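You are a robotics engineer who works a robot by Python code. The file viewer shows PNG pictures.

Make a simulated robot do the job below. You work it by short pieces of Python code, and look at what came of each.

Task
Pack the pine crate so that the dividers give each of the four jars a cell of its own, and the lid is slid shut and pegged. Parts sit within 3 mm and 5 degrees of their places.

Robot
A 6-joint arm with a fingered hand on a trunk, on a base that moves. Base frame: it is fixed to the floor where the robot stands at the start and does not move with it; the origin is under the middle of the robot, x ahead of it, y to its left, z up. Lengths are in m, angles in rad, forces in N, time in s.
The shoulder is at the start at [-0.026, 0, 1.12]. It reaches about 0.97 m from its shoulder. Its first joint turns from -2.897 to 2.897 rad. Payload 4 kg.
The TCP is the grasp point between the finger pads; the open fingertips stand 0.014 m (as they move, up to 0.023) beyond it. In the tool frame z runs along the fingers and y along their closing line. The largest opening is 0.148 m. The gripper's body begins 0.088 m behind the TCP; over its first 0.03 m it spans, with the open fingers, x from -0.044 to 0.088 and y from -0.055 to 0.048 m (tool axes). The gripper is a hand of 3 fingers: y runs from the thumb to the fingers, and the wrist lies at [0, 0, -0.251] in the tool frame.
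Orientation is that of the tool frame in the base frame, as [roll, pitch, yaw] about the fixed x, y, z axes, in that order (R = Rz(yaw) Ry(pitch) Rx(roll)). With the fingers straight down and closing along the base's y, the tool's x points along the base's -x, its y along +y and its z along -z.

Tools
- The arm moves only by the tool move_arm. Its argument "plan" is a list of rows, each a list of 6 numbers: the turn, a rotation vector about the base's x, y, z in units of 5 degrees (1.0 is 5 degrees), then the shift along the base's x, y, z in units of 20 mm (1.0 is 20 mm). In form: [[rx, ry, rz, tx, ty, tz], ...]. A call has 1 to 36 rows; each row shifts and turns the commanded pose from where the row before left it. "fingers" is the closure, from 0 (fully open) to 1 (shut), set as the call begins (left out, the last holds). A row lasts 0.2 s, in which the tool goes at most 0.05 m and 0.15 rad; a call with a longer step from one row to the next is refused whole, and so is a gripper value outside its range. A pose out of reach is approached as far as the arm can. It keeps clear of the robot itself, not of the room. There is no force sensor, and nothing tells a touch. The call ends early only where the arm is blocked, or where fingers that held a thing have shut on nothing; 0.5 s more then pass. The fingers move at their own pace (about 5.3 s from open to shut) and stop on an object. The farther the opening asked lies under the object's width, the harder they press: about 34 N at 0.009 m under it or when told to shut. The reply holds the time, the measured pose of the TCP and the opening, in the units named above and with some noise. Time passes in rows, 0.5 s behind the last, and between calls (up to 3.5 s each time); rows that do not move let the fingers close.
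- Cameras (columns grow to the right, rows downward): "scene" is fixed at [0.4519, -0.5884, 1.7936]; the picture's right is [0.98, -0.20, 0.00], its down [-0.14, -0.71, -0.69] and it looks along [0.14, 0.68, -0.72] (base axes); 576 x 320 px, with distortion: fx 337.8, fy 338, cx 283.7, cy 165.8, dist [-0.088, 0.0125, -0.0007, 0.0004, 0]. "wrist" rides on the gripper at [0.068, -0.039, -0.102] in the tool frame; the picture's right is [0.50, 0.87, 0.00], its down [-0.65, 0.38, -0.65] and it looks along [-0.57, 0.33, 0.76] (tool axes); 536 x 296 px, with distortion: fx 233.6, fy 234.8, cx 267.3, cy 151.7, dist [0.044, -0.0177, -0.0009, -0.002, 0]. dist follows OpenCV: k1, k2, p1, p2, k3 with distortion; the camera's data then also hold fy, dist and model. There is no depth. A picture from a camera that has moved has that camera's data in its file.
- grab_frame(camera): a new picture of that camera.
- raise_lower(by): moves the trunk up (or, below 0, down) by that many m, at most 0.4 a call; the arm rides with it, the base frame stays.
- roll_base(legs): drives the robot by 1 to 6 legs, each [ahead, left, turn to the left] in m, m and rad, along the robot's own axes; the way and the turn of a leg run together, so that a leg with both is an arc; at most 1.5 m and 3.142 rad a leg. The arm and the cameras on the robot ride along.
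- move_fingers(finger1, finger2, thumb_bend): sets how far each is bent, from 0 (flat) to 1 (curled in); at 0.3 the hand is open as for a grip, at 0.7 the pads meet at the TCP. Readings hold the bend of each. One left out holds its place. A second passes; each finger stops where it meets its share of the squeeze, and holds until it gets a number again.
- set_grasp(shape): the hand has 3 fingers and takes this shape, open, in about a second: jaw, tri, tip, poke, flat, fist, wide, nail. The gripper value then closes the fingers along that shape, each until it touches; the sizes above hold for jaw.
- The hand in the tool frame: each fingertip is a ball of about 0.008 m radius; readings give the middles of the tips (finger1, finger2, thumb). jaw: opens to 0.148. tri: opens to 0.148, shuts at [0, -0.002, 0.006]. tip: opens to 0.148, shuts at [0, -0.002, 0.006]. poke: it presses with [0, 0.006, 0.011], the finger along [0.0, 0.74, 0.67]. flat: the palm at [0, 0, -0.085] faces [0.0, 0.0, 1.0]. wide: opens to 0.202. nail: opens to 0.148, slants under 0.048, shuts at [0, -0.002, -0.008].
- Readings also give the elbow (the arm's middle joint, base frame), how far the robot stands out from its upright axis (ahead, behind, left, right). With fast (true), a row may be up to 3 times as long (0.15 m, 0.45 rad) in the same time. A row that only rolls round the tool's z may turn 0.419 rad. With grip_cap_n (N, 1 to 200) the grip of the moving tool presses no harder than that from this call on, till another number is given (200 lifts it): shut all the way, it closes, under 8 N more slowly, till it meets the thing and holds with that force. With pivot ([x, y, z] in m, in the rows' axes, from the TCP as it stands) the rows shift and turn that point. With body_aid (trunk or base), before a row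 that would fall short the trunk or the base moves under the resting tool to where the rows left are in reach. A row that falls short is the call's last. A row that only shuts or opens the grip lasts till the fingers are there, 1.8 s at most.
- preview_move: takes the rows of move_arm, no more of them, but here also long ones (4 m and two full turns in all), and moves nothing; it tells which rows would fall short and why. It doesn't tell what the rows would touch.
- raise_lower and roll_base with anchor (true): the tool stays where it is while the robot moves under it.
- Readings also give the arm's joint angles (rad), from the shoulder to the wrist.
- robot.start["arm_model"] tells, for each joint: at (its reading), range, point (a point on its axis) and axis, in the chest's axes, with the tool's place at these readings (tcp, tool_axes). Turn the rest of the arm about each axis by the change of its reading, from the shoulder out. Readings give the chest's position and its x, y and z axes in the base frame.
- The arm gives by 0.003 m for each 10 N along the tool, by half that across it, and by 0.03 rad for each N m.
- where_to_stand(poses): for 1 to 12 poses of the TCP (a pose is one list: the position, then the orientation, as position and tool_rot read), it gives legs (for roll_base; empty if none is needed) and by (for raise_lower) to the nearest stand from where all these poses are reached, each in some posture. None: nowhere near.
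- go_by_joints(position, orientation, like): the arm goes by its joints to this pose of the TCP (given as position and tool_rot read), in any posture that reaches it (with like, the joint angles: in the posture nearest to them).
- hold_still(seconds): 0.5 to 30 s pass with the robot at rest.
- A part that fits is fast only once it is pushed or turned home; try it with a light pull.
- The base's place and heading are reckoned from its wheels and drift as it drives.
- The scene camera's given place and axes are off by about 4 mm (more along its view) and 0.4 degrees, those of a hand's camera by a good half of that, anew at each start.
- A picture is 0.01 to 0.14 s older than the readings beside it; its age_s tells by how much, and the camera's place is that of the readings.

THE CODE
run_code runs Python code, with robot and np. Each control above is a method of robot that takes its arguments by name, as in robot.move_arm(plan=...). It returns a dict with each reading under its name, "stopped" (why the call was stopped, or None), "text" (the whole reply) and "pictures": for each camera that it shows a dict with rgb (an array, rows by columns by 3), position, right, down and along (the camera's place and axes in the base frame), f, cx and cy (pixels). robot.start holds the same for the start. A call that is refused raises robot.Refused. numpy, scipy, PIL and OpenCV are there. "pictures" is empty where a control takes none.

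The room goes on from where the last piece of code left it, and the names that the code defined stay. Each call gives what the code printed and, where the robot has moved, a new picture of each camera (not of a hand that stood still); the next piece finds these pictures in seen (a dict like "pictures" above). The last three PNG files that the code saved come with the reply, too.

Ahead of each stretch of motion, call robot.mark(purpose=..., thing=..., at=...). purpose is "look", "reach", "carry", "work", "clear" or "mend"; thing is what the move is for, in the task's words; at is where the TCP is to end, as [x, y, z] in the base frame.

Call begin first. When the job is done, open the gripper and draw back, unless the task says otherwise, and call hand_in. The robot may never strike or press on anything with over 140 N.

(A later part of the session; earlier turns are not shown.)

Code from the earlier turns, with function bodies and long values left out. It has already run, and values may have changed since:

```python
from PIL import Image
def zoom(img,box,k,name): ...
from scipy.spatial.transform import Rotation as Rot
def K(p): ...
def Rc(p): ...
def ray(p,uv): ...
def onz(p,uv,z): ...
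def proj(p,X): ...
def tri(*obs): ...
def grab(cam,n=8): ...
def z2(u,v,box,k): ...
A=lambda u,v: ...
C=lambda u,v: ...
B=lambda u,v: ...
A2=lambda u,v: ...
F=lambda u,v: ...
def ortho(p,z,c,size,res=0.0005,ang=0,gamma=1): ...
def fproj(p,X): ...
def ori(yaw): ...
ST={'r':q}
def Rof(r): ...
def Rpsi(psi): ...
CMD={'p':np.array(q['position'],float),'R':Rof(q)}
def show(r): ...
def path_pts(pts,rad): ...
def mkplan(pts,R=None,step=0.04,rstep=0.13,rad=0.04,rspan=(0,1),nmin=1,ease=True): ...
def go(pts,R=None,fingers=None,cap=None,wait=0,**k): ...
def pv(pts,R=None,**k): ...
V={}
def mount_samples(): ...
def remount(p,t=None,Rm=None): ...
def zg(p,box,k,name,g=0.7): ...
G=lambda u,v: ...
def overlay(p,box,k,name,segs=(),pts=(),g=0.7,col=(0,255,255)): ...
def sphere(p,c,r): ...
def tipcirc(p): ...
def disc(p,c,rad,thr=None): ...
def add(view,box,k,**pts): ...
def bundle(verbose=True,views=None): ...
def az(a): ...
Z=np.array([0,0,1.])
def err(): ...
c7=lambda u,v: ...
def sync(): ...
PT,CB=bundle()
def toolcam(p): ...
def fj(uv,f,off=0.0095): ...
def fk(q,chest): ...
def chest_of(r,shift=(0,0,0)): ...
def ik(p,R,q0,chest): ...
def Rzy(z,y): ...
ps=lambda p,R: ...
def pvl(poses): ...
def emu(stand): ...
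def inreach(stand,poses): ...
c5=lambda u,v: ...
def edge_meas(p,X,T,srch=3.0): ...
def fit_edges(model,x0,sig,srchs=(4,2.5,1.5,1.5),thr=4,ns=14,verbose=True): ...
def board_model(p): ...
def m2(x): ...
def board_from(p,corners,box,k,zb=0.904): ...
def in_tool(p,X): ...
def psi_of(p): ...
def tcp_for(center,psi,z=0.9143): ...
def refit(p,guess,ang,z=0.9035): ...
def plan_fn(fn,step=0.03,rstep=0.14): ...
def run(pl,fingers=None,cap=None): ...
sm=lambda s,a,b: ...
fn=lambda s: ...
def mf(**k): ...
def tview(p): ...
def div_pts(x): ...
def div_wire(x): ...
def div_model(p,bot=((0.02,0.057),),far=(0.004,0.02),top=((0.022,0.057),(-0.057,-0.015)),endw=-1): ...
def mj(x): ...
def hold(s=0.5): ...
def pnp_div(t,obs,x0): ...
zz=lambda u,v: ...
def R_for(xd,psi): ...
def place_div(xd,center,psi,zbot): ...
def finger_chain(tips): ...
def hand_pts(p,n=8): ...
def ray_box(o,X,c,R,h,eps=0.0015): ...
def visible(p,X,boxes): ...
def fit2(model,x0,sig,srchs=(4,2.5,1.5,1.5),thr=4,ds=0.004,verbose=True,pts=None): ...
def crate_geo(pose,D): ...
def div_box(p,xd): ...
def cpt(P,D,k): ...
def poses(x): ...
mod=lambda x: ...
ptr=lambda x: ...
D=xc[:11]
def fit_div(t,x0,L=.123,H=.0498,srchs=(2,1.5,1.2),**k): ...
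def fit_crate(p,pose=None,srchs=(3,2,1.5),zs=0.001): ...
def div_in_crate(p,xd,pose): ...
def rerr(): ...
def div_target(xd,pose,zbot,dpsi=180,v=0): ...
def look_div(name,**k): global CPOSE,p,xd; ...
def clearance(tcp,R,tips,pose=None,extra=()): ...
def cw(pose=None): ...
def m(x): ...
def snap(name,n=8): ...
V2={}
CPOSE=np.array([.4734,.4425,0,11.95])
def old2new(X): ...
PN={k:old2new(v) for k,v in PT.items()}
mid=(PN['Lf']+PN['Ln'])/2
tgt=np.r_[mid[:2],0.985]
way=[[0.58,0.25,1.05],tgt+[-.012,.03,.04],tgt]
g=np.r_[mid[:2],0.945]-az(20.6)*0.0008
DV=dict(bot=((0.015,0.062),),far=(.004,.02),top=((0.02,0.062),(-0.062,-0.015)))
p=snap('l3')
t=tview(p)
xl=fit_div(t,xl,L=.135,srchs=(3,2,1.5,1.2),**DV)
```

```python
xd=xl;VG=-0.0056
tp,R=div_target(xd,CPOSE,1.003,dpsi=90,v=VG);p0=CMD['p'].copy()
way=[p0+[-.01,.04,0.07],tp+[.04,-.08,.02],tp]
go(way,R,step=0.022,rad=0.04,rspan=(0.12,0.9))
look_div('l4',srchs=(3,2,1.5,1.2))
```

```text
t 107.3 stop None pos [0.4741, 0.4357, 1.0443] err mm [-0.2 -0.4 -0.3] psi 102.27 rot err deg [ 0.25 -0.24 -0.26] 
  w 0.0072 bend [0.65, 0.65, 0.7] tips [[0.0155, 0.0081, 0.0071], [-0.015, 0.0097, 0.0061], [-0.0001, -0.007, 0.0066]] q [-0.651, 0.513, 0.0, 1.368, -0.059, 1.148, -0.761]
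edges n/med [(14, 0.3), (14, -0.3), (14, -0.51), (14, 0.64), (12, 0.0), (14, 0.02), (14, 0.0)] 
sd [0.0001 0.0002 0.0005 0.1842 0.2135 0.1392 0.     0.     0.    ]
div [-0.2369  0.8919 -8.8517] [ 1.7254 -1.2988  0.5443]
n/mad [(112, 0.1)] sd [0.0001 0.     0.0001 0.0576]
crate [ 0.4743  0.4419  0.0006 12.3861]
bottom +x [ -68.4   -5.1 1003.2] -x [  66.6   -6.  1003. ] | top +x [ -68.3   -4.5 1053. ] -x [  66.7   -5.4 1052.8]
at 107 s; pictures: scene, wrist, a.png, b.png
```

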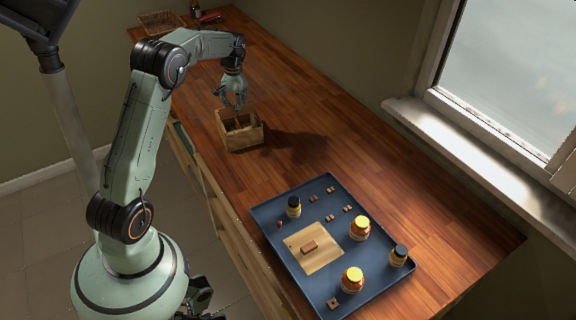

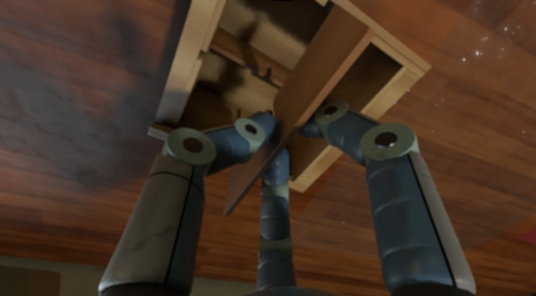

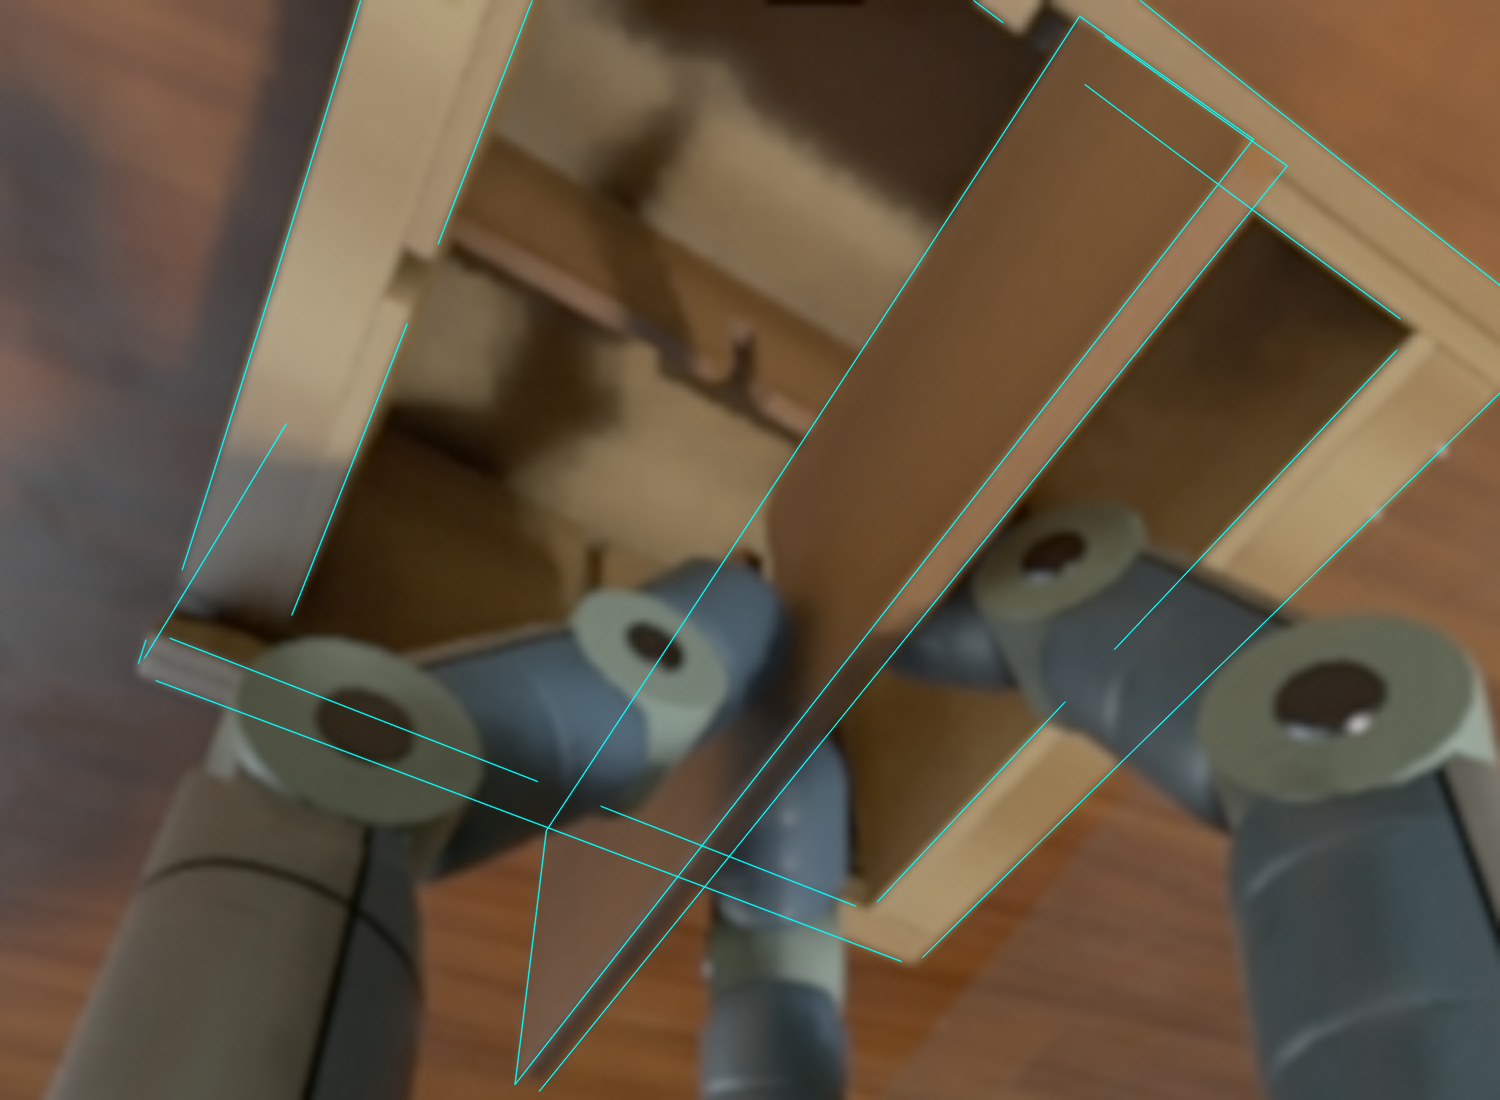

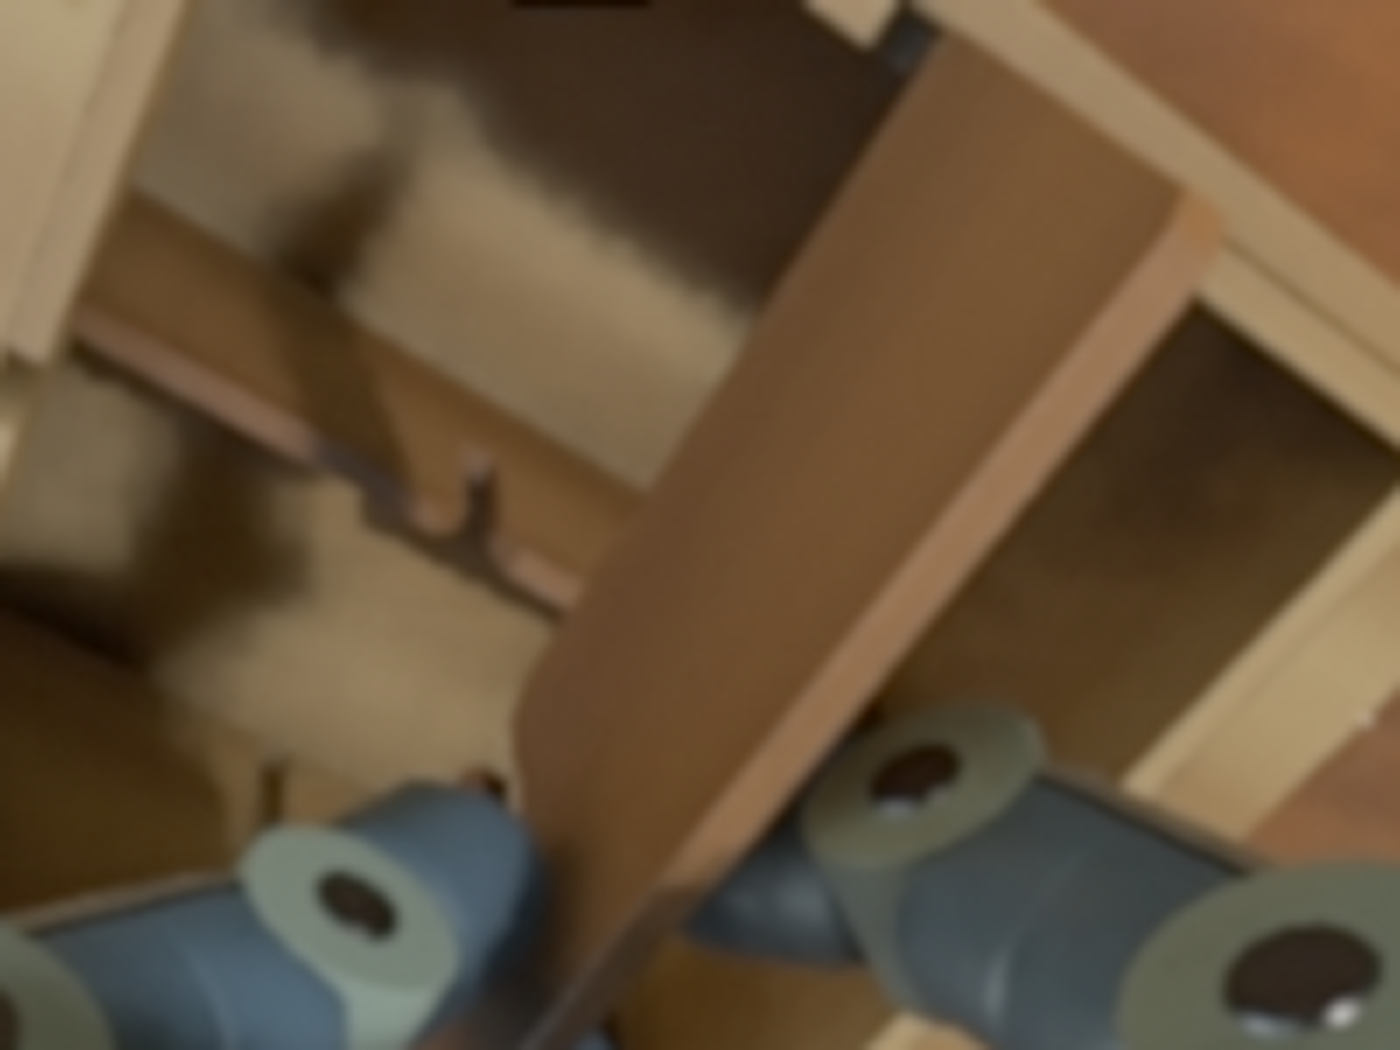

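```python
Rz=Rot.from_euler('z',CPOSE[3],degrees=True);inc=lambda X:Rz.inv().apply(X-CPOSE[:3])
print('slot',inc(onz(p,z2(478,460,(200,0),7),0.931)),'groove corner',inc(onz(p,z2(868,50,(200,0),7),0.9959)),'groove bottom',inc(onz(p,z2(272,765,(200,0),7),0.9075)))
tp,R=div_target(xd,CPOSE,0.9975,dpsi=90,v=VG)
go([tp,tp-Z*0.016],R,step=0.003,rad=0.001,rspan=(0,0.25))
look_div('l5')
```

```text
slot [-0.0009 -0.0059  0.9304] groove corner [-0.0638 -0.0089  0.9953] groove bottom [ 0.0665 -0.0054  0.9069]
t 109.6 stop None pos [0.4741, 0.436, 1.0237] err mm [-1.1  0.3  0.6] psi 102.82 rot err deg [ 0.21  0.19 -0.09] 
  w 0.0072 bend [0.65, 0.65, 0.7] tips [[0.0155, 0.0081, 0.0071], [-0.015, 0.0097, 0.0061], [-0.0001, -0.007, 0.0066]] q [-0.641, 0.531, 0.0, 1.4, -0.045, 1.093, -0.784]
edges n/med [(13, 0.21), (14, -0.14), (14, -0.72), (14, 0.63), (14, -0.13), (13, -0.01), (14, 0.11)] 
sd [0.0001 0.0002 0.0006 0.1893 0.261  0.1564 0.     0.     0.    ]
div [ -0.2889   0.1482 -10.3461] [ 1.2657 -0.0313 -0.0417]
n/mad [(116, 0.1)] sd [0.0001 0.     0.0001 0.0576]
crate [ 0.4745  0.4417  0.0008 12.3676]
bottom +x [-68.6  -6.5 984.3] -x [ 66.3  -5.1 981.4] | top +x [ -67.5   -6.9 1034.1] -x [  67.4   -5.5 1031.2]
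at 110 s; pictures: scene, wrist, a.png, b.png
```

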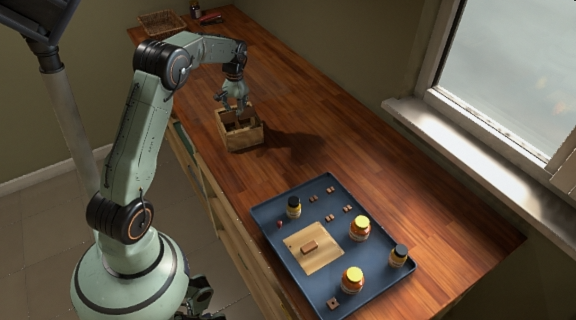

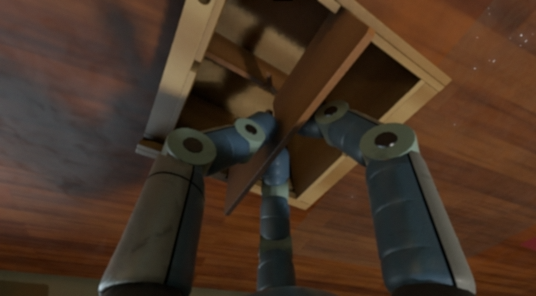

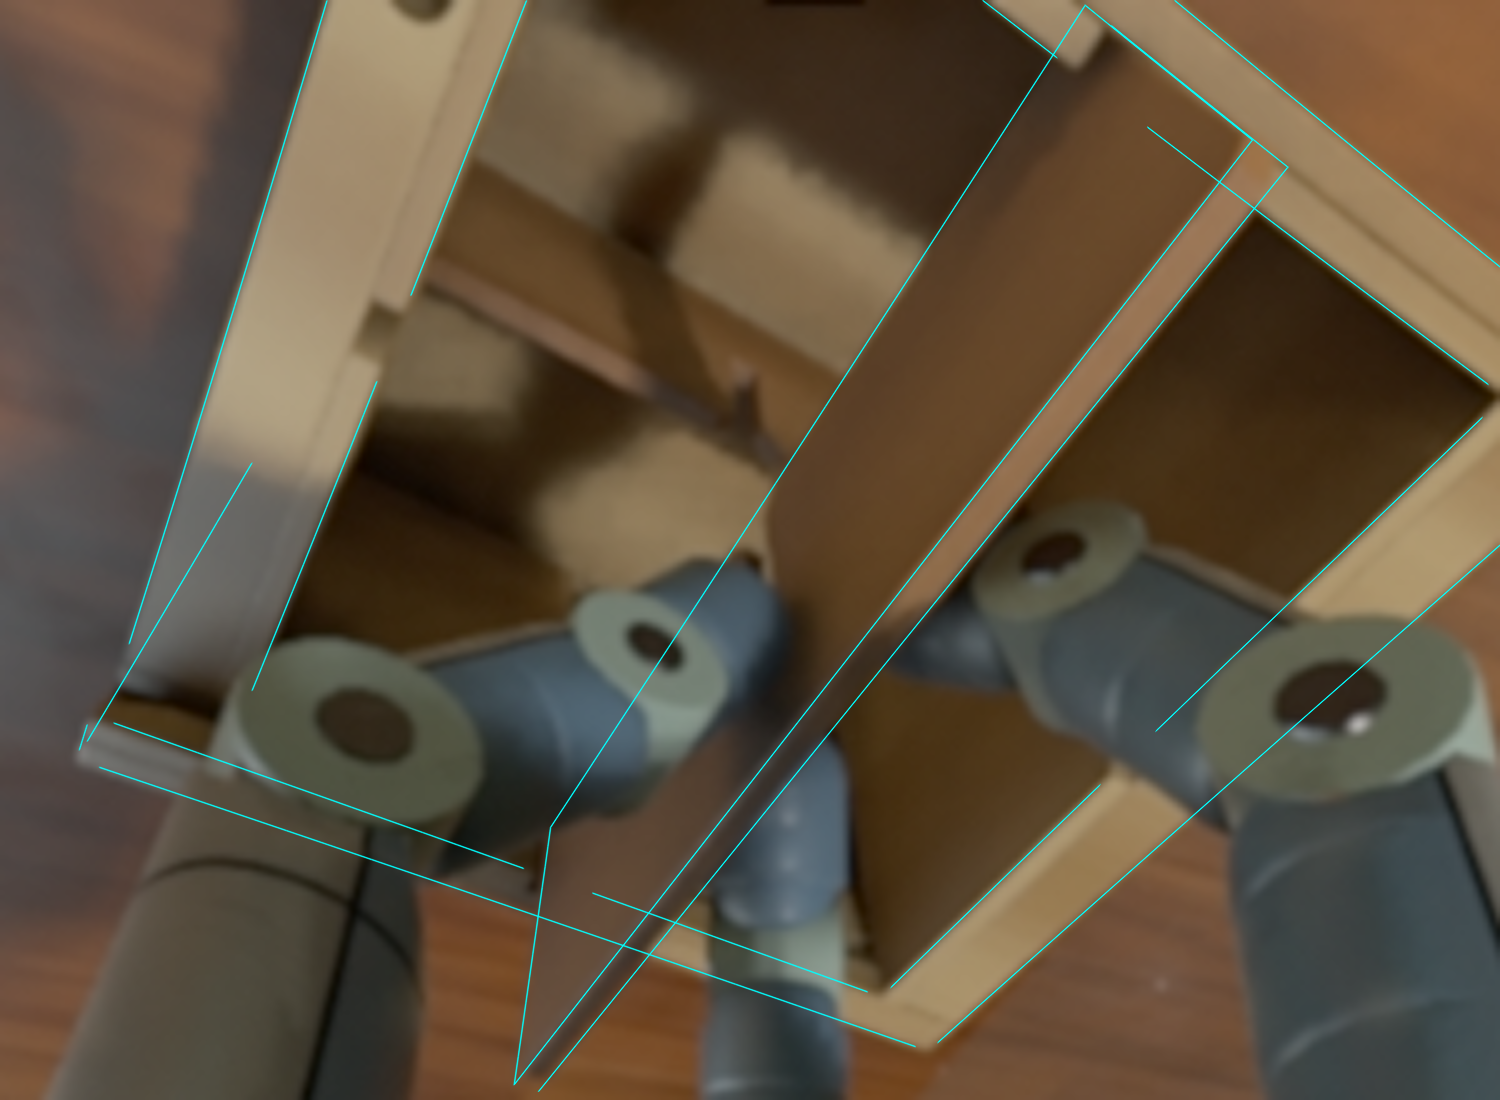

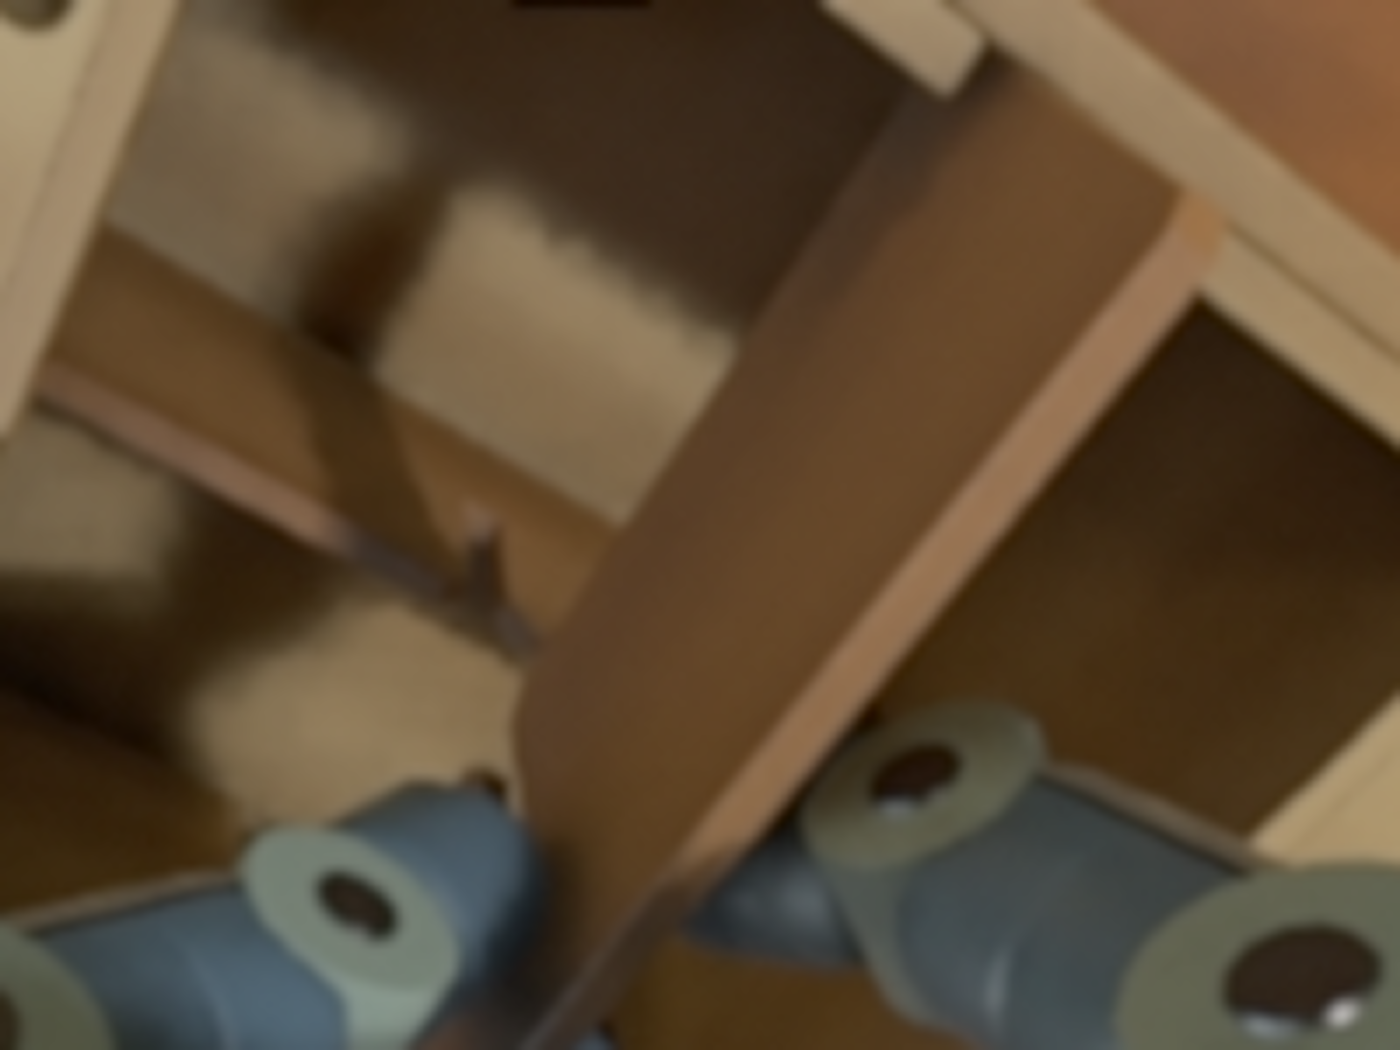

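```python
for dz in(0.05,0.06,0.07,0.076): print(dz,(clearance(CMD['p']-Z*dz,CMD['R'],p['tips'])*1000).round(1))
xd=np.r_[-0.00026,0.001,-0.0083,1.2,-1.35,0.57,.135,.0498,.0036]
go([CMD['p']-Z*0.04],step=0.005)
def look2(name):
    global p,CPOSE
    p=snap(name);p['occ']=[div_box(p,xd)];CPOSE=fit_crate(p);div_in_crate(p,xd,CPOSE)
    overlay(p,(120,0,420,240),5,'a.png',crate_geo(CPOSE,D)[0]+[[p['tcp']+p['R']@a for a in s_] for s_ in div_wire(xd)],g=.6)
look2('l6')
```

```text
0.05 [17.4 16.7 14.5 63.3]
0.06 [12.7 11.9  8.2 53.3]
0.07 [10.5 10.4  1.8 43.3]
0.076 [10.5 10.4 -1.  37.3]
t 112.0 stop None pos [0.475, 0.4349, 0.9836] err mm [-0.2 -0.8  0.5] psi 102.82 rot err deg [ 0.22  0.14 -0.09] 
  w 0.007 bend [0.65, 0.65, 0.7] tips [[0.0155, 0.0081, 0.0071], [-0.015, 0.0097, 0.0061], [-0.0001, -0.007, 0.0066]] q [-0.635, 0.572, 0.0, 1.447, -0.049, 1.004, -0.785]
n/mad [(136, 0.19)] sd [0.     0.     0.0001 0.042 ]
crate [ 0.4746  0.4424 -0.0002 12.3485]
bottom +x [-67.8  -5.5 941.8] -x [ 67.2  -5.4 941.9] | top +x [-67.9  -5.9 991.6] -x [ 67.1  -5.9 991.7]
at 112 s; pictures: scene, wrist, a.png
```

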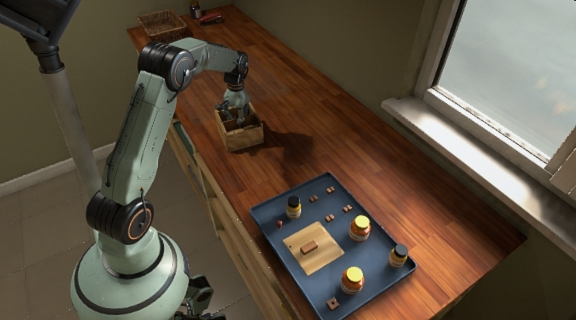

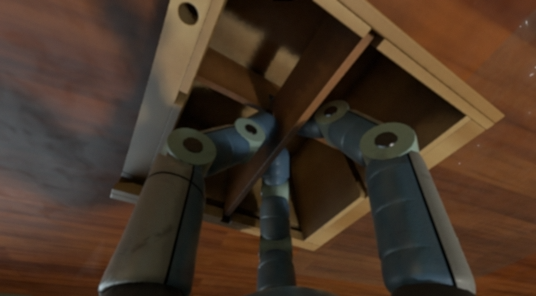

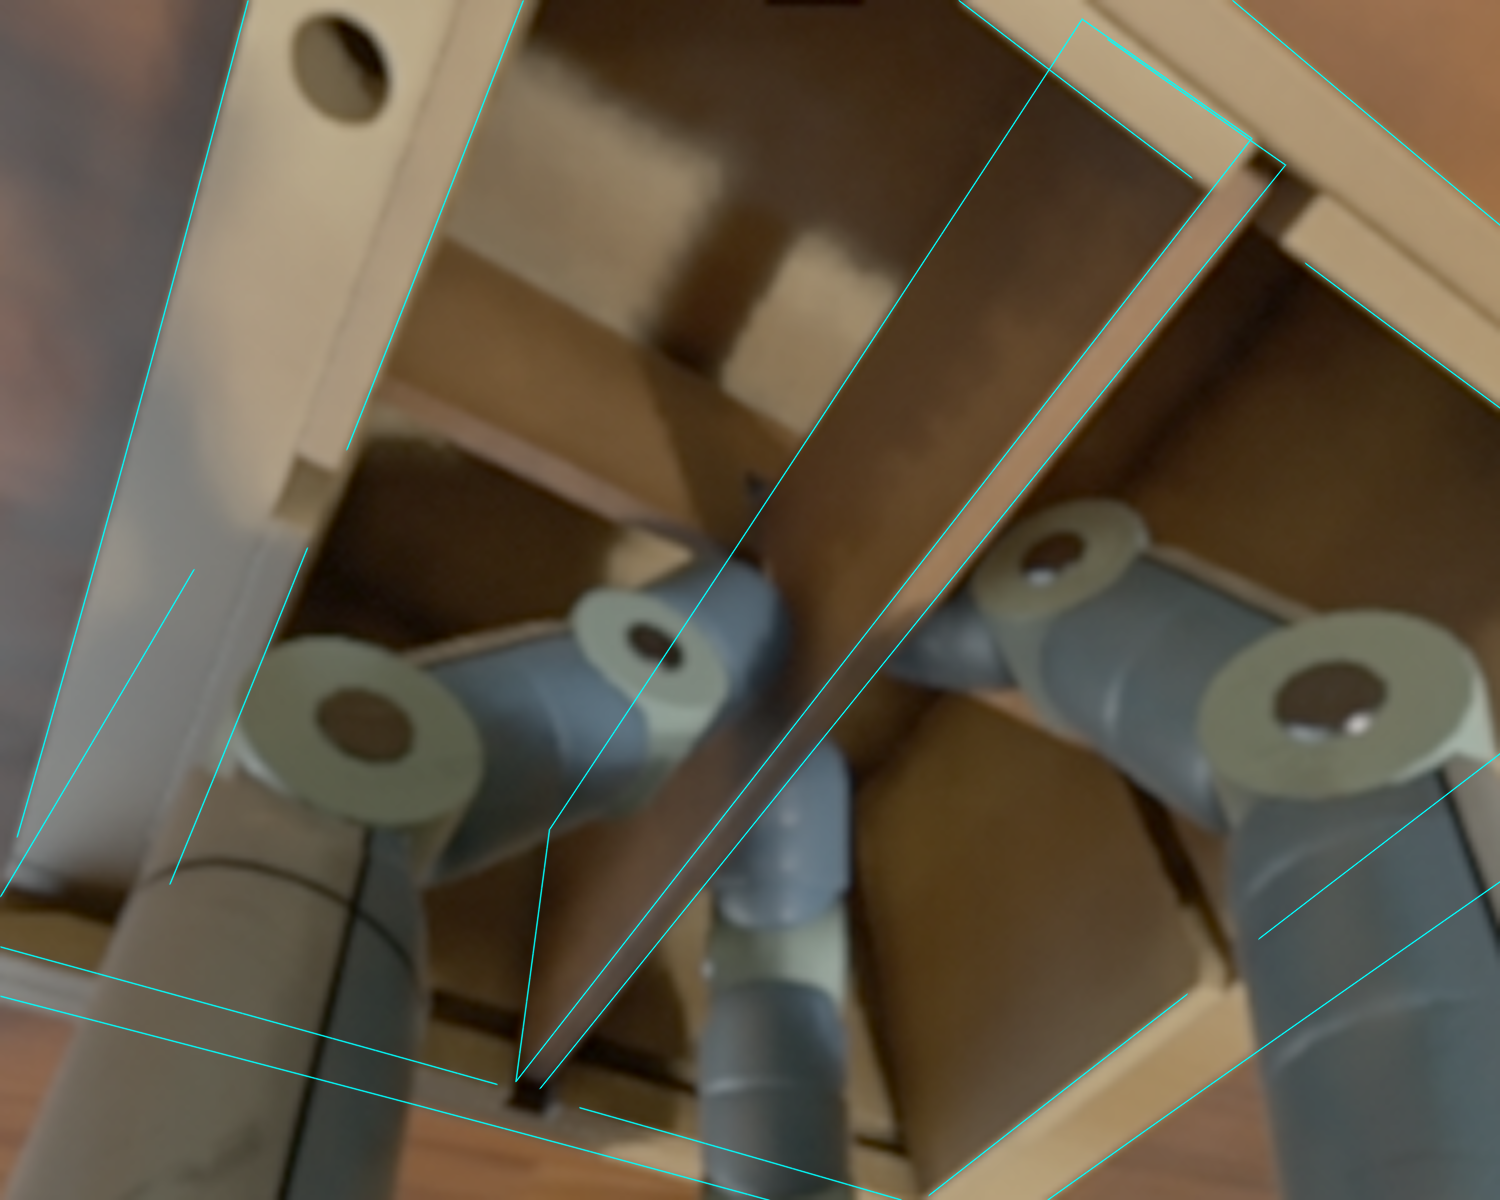

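```python
go([CMD['p']-Z*0.008],step=0.004)
mf(finger1=0.635,finger2=0.635,thumb_bend=0.675)
p=snap('l7');CPOSE=fit_crate(p);P=cw()
def cross_segs(z1,z2_,P):
    S=[]
    for s in(-1,1): S+=[(P(s*.0018,.004,z1),P(s*.0018,.055,z1)),(P(s*.0018,-.055,z1),P(s*.0018,-.013,z1)),(P(.005,VG+s*.0018,z2_),P(.06,VG+s*.0018,z2_)),(P(-.005,VG+s*.0018,z2_),P(-.06,VG+s*.0018,z2_))]
    return S
overlay(p,(120,0,420,240),5,'a.png',cross_segs(.957,.957,P),g=.6);zg(p,(120,0,420,240),5,'b.png',.6)
```

```text
t 112.6 stop None pos [0.475, 0.4345, 0.9756] err mm [-0.2 -1.2  0.5] psi 102.71 rot err deg [ 0.16  0.18 -0.2 ] 
  w 0.007 bend [0.65, 0.65, 0.7] tips [[0.0155, 0.0081, 0.0071], [-0.015, 0.0097, 0.0061], [-0.0001, -0.007, 0.0066]] q [-0.634, 0.585, 0.0, 1.452, -0.049, 0.988, -0.785]
t 113.7 stop None pos [0.4749, 0.4345, 0.9759] err mm [-0.3 -1.2  0.8] psi 102.71 rot err deg [ 0.11  0.11 -0.2 ] 
  w 0.0146 bend [0.63, 0.63, 0.67] tips [[0.0185, 0.01, 0.0061], [-0.0182, 0.0108, 0.0065], [0.0006, -0.013, 0.0059]] q [-0.634, 0.585, 0.0, 1.452, -0.049, 0.988, -0.785]
n/mad [(139, 0.21)] sd [0.     0.     0.0001 0.0392]
crate [ 0.4746  0.4422 -0.0001 12.3266]
at 114 s; pictures: scene, wrist, a.png, b.png
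```

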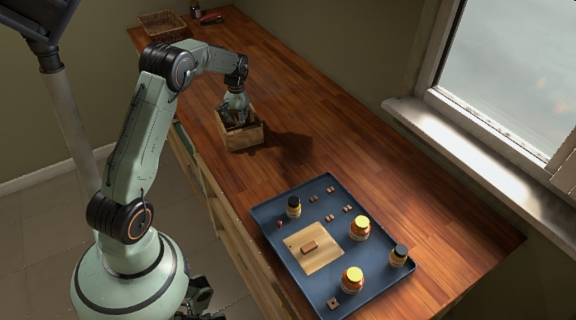

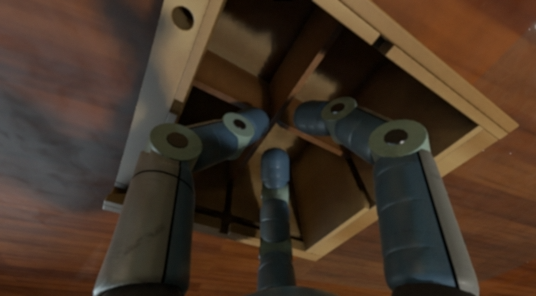

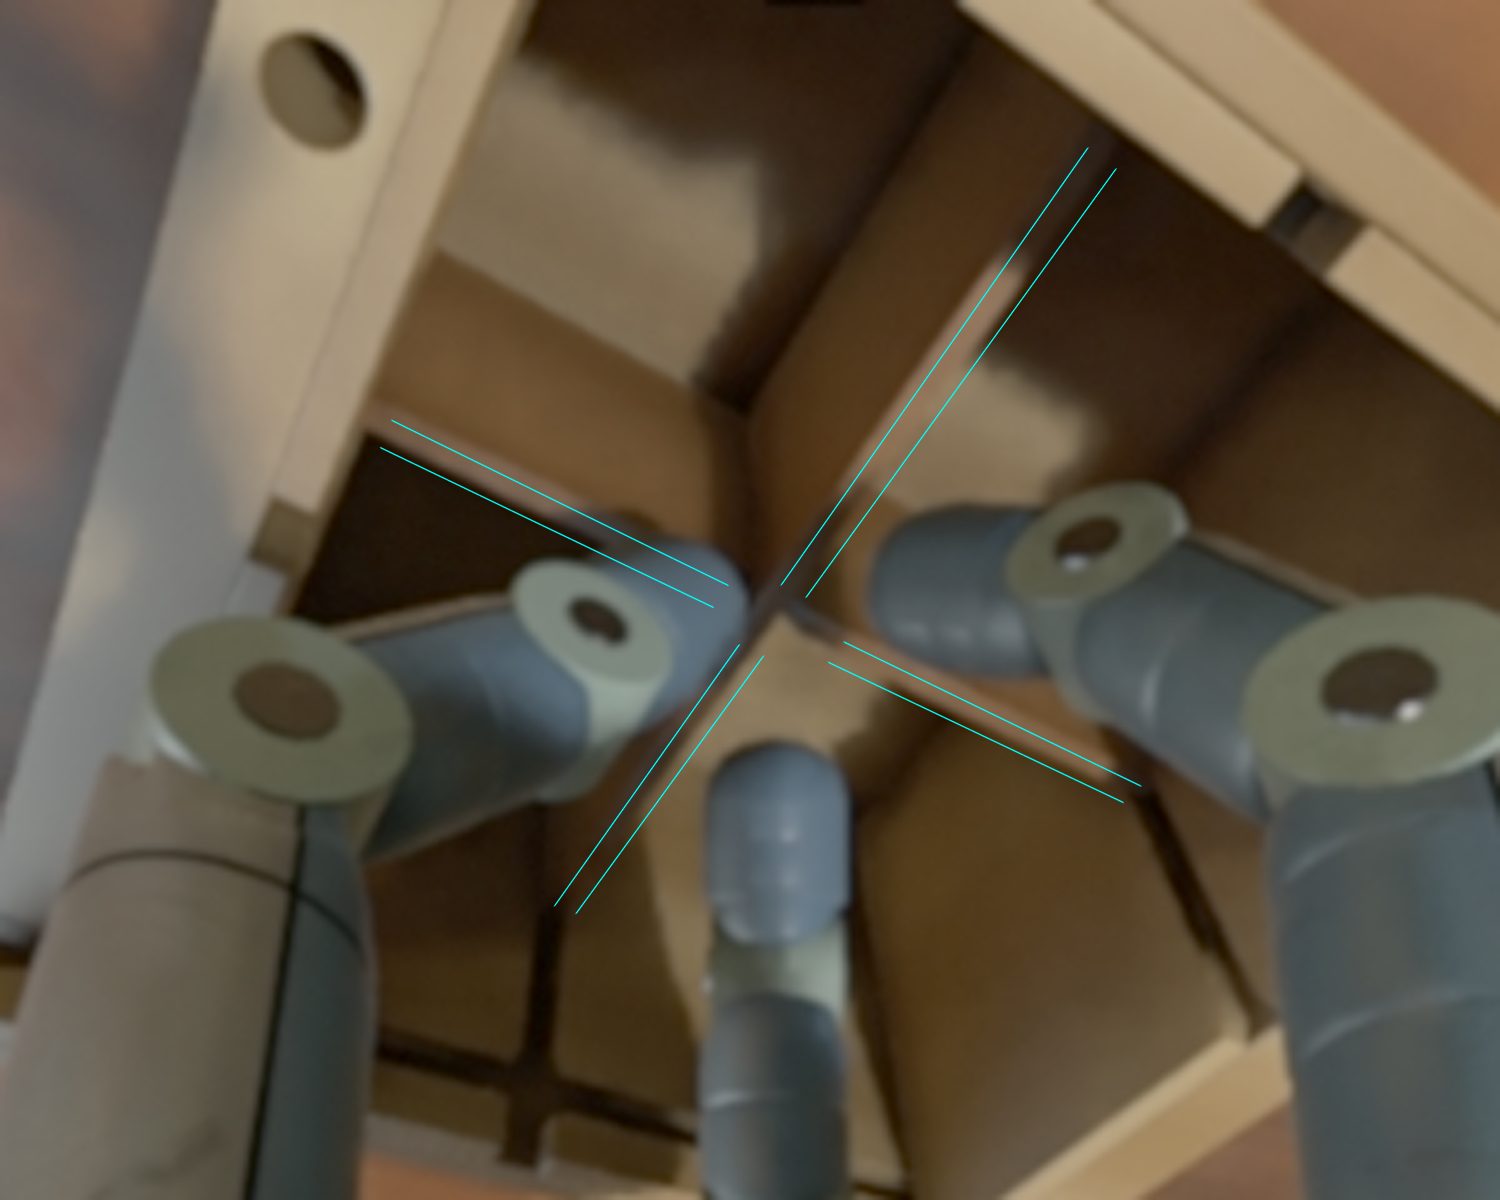

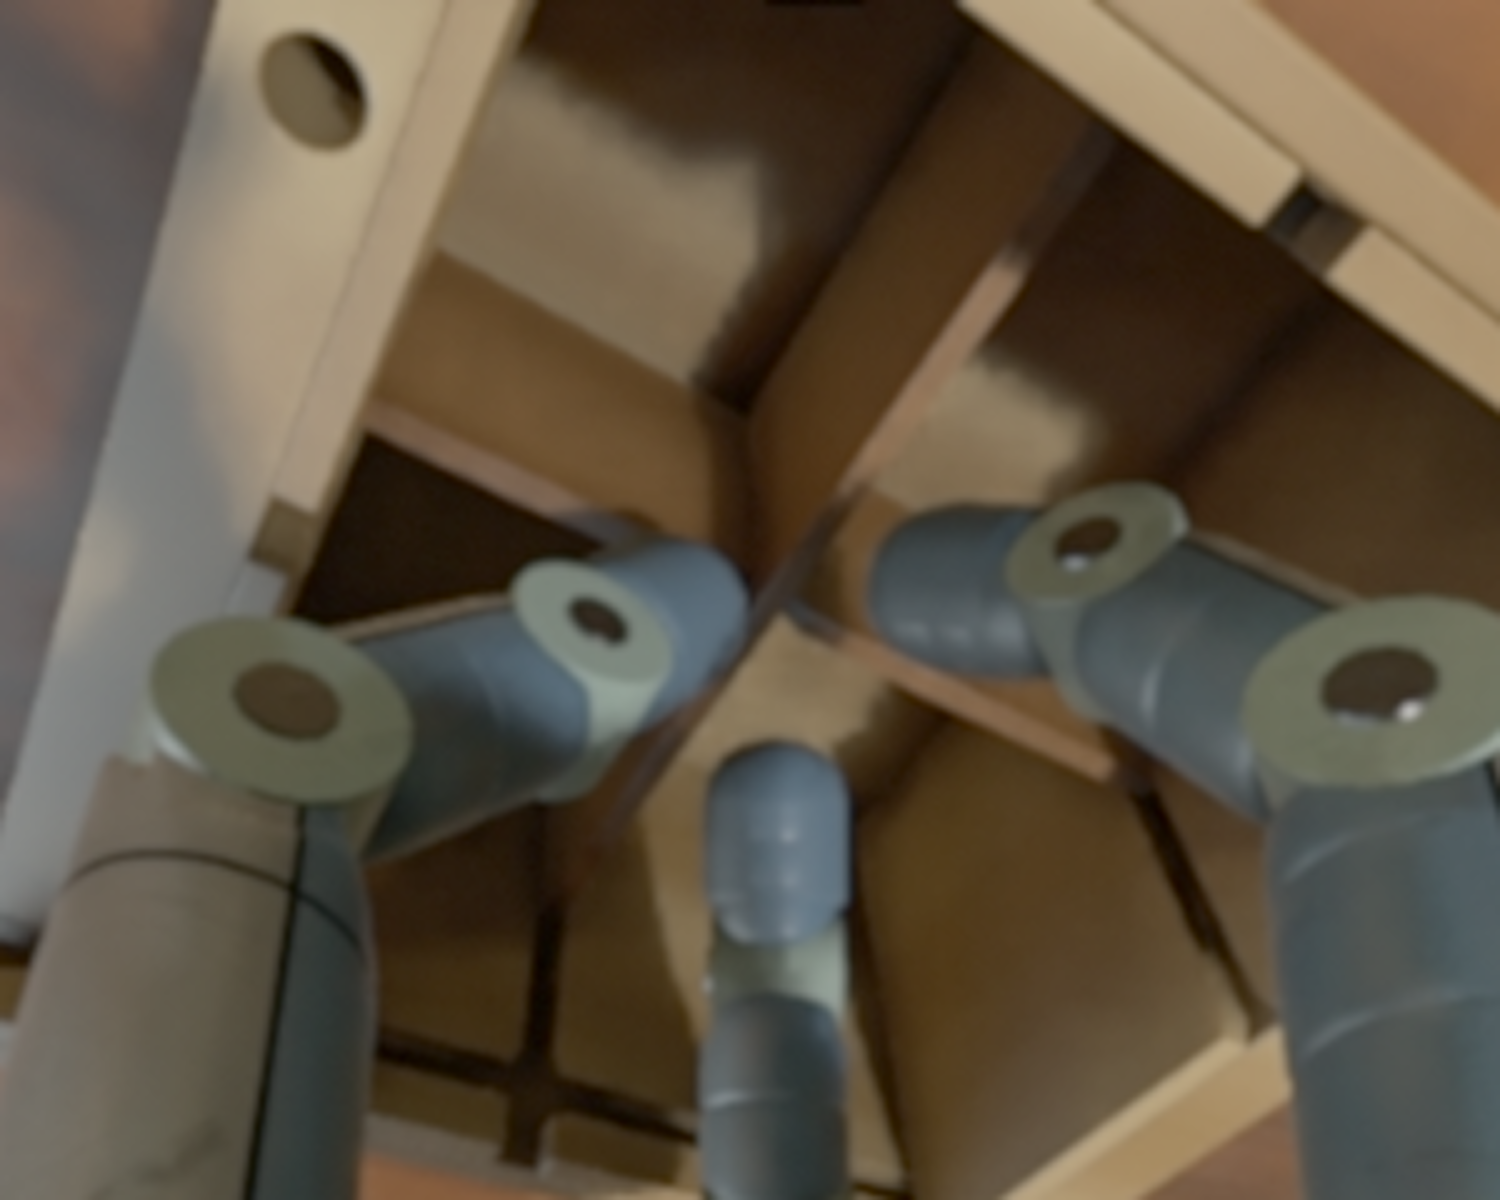

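```python
xz=fit2(lambda x:[(p,cross_segs(x[0],x[1],P),crate_geo(CPOSE,D)[1])],[.955,.955],[.003,.003],srchs=(2,1.5));print('divider tops',xz)
def circ(c,r,a0=0,a1=360,n=40,ax=None):
    t=np.radians(np.linspace(a0,a1,n));q_=np.c_[np.cos(t),np.sin(t),0*t]*r
    return np.array(c)+(q_ if ax is None else q_@ax.T)
def jar_wire(c,rc,rb,hc=0.015,zb=0.9015,hs=0.024):
    c=np.array(c);return [circ(c,rc),circ(c-Z*hc,rc),circ(c-Z*hs,rb),circ([c[0],c[1],zb+0.003],rb)]
a=overlay(V['d0'],(90,25,190,115),8,None,jar_wire(PT['s1']+Z*.0015,.0158,.0215))
b=overlay(V2['l0'],(195,170,295,260),8,None,jar_wire(PN['jB'],.018,.027))
Image.fromarray(np.hstack([a,b])).save('a.png')
a=overlay(V['d1'],(0,175,100,275),8,None,jar_wire(PT['jA']+Z*.0015,.018,.027))
b=overlay(V['d0'],(160,172,260,272),8,None,jar_wire(PT['jB']+Z*.0015,.018,.027)+jar_wire(PT['s2']+Z*.0015,.0158,.0215))
Image.fromarray(np.hstack([a,b])).save('b.png')
```

```text
n/mad [(36, 0.22)] sd [0.0002 0.0002]
divider tops [0.9542 0.9537]
at 114 s; pictures: a.png, b.png
```

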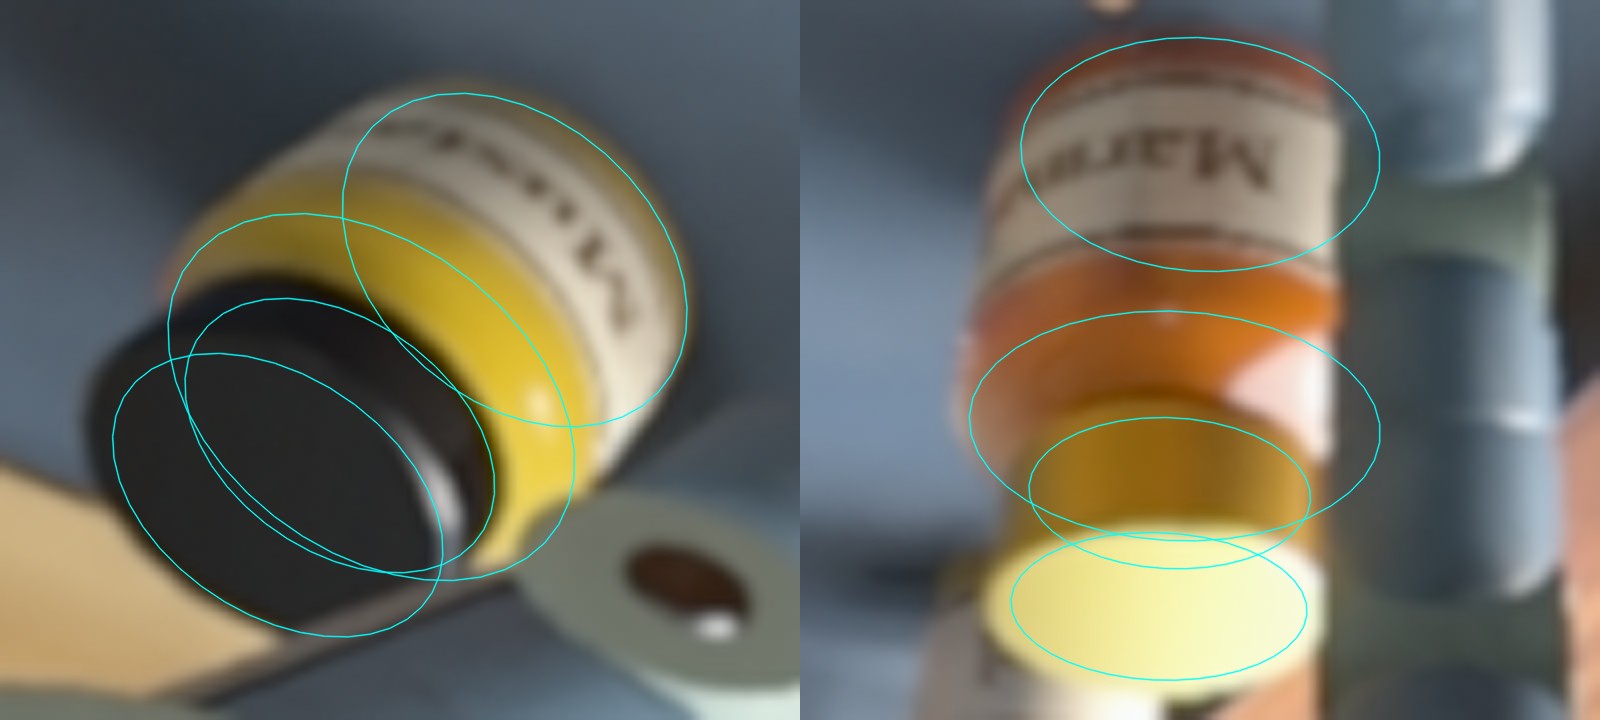

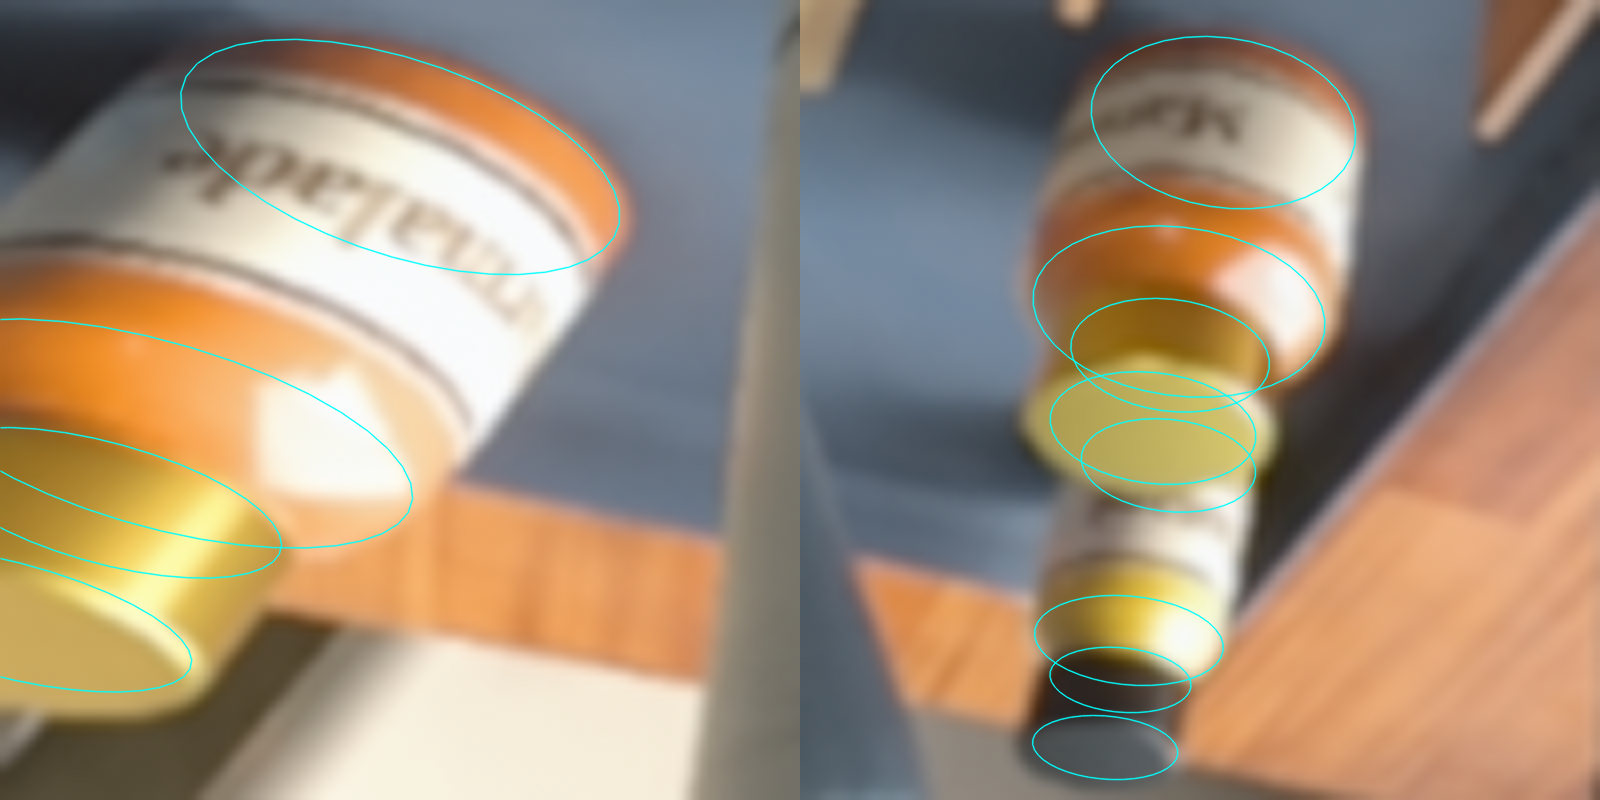

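```python
EF=[np.array([.866,.5,0]),np.array([-.866,.5,0]),np.array([0,-1.,0])]
def finger_chain(tips):
    out=[];rr=[0,0.007,0.029,0.05,0.082]
    for i,(tp,e) in enumerate(zip(tips,EF)):
        tp=np.array(tp);r=tp@e;off=tp-e*r;off[2]=0;I=lambda v:np.interp(r,rr,v)
        if i==2: d=(I([.013,.019,.0386,.0537,.078]),I([-.014,-.0144,-.0156,-.0167,-.018]));q_=(I([.035,.0403,.0567,.0654,.066]),I([-.04,-.04,-.0437,-.048,-.0488]))
        else: d=(I([.016,.0227,.0441,.06,.0773]),I([-.009,-.009,-.0103,-.013,-.017]));q_=(I([.032,.0377,.0547,.0635,.066]),I([-.039,-.039,-.0426,-.047,-.0484]))
        out.append([tp+[0,0,0.001],e*d[0]+[0,0,d[1]]+off*.8,e*q_[0]+[0,0,q_[1]]+off*.5,e*.037+[0,0,-.097]])
    return np.array(out)
def grip_geo(rc,d,pad=0.0065):
    "jar axis at y=-d in the tool frame"
    Rr=rc+pad;rf=np.sqrt(Rr**2-.75*d*d)-d/2;return np.array([EF[0]*rf,EF[1]*rf,EF[2]*(Rr+d)])+[0,0,.006],rf,Rr+d
def Rtilt(psi,tau): return Rpsi(psi)*Rot.from_euler('x',tau,degrees=True)   # tau>0: wrist leans to the fingers' side
def jar_tcp(top,R,d,depth): return np.array(top)-Z*depth-R.apply([0,-d,0.006])
print(Rtilt(0,10).apply([0,0,-1]))
CELL={'FL':(-.0328,.027),'FR':(.0328,.027),'NL':(-.0328,-.0326),'NR':(.0328,-.0326)}
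for c,rc in(('FR',.021),('NR',.0175)):
    for d in(0,0.008,0.014,0.018):
        for tau in(0,5,8,11):
            best=max((clearance(jar_tcp(P(*CELL[c],0.977),Rtilt(a,tau),d,0.006),Rtilt(a,tau),grip_geo(rc,d)[0]).min(),a) for a in range(0,360,5))
            a=best[1];print(c,d,tau,'clr %.1f'%(best[0]*1000),'psi-crate %.0f'%(a-CPOSE[3]),'at +4mm %.1f'%(1000*clearance(jar_tcp(P(*CELL[c],0.981),Rtilt(a,tau),d,0.006),Rtilt(a,tau),grip_geo(rc,d)[0]).min()),np.round(grip_geo(rc,d)[1:],4))
```

```text
[ 0.1736 -0.      0.9848]
FR 0 0 clr -8.5 psi-crate 223 at +4mm -6.7 [0.0275 0.0275]
FR 0 5 clr -5.4 psi-crate 223 at +4mm -4.3 [0.0275 0.0275]
FR 0 8 clr -4.0 psi-crate 223 at +4mm -2.9 [0.0275 0.0275]
FR 0 11 clr -2.6 psi-crate 223 at +4mm -1.6 [0.0275 0.0275]
FR 0.008 0 clr -6.8 psi-crate 223 at +4mm -5.2 [0.0226 0.0355]
FR 0.008 5 clr -3.9 psi-crate 223 at +4mm -2.9 [0.0226 0.0355]
FR 0.008 8 clr -2.6 psi-crate 223 at +4mm -1.7 [0.0226 0.0355]
FR 0.008 11 clr -1.3 psi-crate 223 at +4mm -0.5 [0.0226 0.0355]
FR 0.014 0 clr -5.4 psi-crate 223 at +4mm -3.9 [0.0177 0.0415]
FR 0.014 5 clr -2.6 psi-crate 223 at +4mm -1.8 [0.0177 0.0415]
FR 0.014 8 clr -1.3 psi-crate 223 at +4mm -0.7 [0.0177 0.0415]
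FR 0.014 11 clr -0.2 psi-crate 223 at +4mm 0.4 [0.0177 0.0415]
FR 0.018 0 clr -4.4 psi-crate 223 at +4mm -3.0 [0.0137 0.0455]
FR 0.018 5 clr -1.8 psi-crate 223 at +4mm -1.1 [0.0137 0.0455]
FR 0.018 8 clr -0.5 psi-crate 223 at +4mm -0.1 [0.0137 0.0455]
FR 0.018 11 clr 0.6 psi-crate 223 at +4mm 1.0 [0.0137 0.0455]
NR 0 0 clr -6.2 psi-crate 133 at +4mm -4.8 [0.024 0.024]
NR 0 5 clr -4.0 psi-crate 138 at +4mm -2.3 [0.024 0.024]
NR 0 8 clr -2.2 psi-crate 138 at +4mm -1.0 [0.024 0.024]
NR 0 11 clr -1.3 psi-crate 138 at +4mm -0.4 [0.024 0.024]
NR 0.008 0 clr -5.3 psi-crate 138 at +4mm -3.6 [0.019 0.032]
NR 0.008 5 clr -2.7 psi-crate 138 at +4mm -1.4 [0.019 0.032]
NR 0.008 8 clr -1.7 psi-crate 138 at +4mm -0.7 [0.019 0.032]
NR 0.008 11 clr -0.9 psi-crate 138 at +4mm -0.2 [0.019 0.032]
NR 0.014 0 clr -3.8 psi-crate 138 at +4mm -2.3 [0.0137 0.038 ]
NR 0.014 5 clr -1.8 psi-crate 138 at +4mm -1.0 [0.0137 0.038 ]
NR 0.014 8 clr -1.2 psi-crate 138 at +4mm -0.4 [0.0137 0.038 ]
NR 0.014 11 clr 0.1 psi-crate 143 at +4mm 0.7 [0.0137 0.038 ]
NR 0.018 0 clr -2.9 psi-crate 138 at +4mm -1.8 [0.0092 0.042 ]
NR 0.018 5 clr -1.5 psi-crate 138 at +4mm -0.8 [0.0092 0.042 ]
NR 0.018 8 clr -0.4 psi-crate 143 at +4mm 0.3 [0.0092 0.042 ]
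NR 0.018 11 clr 0.9 psi-crate 143 at +4mm 1.4 [0.0092 0.042 ]
at 114 s; pictures: none, as the robot has not moved
```

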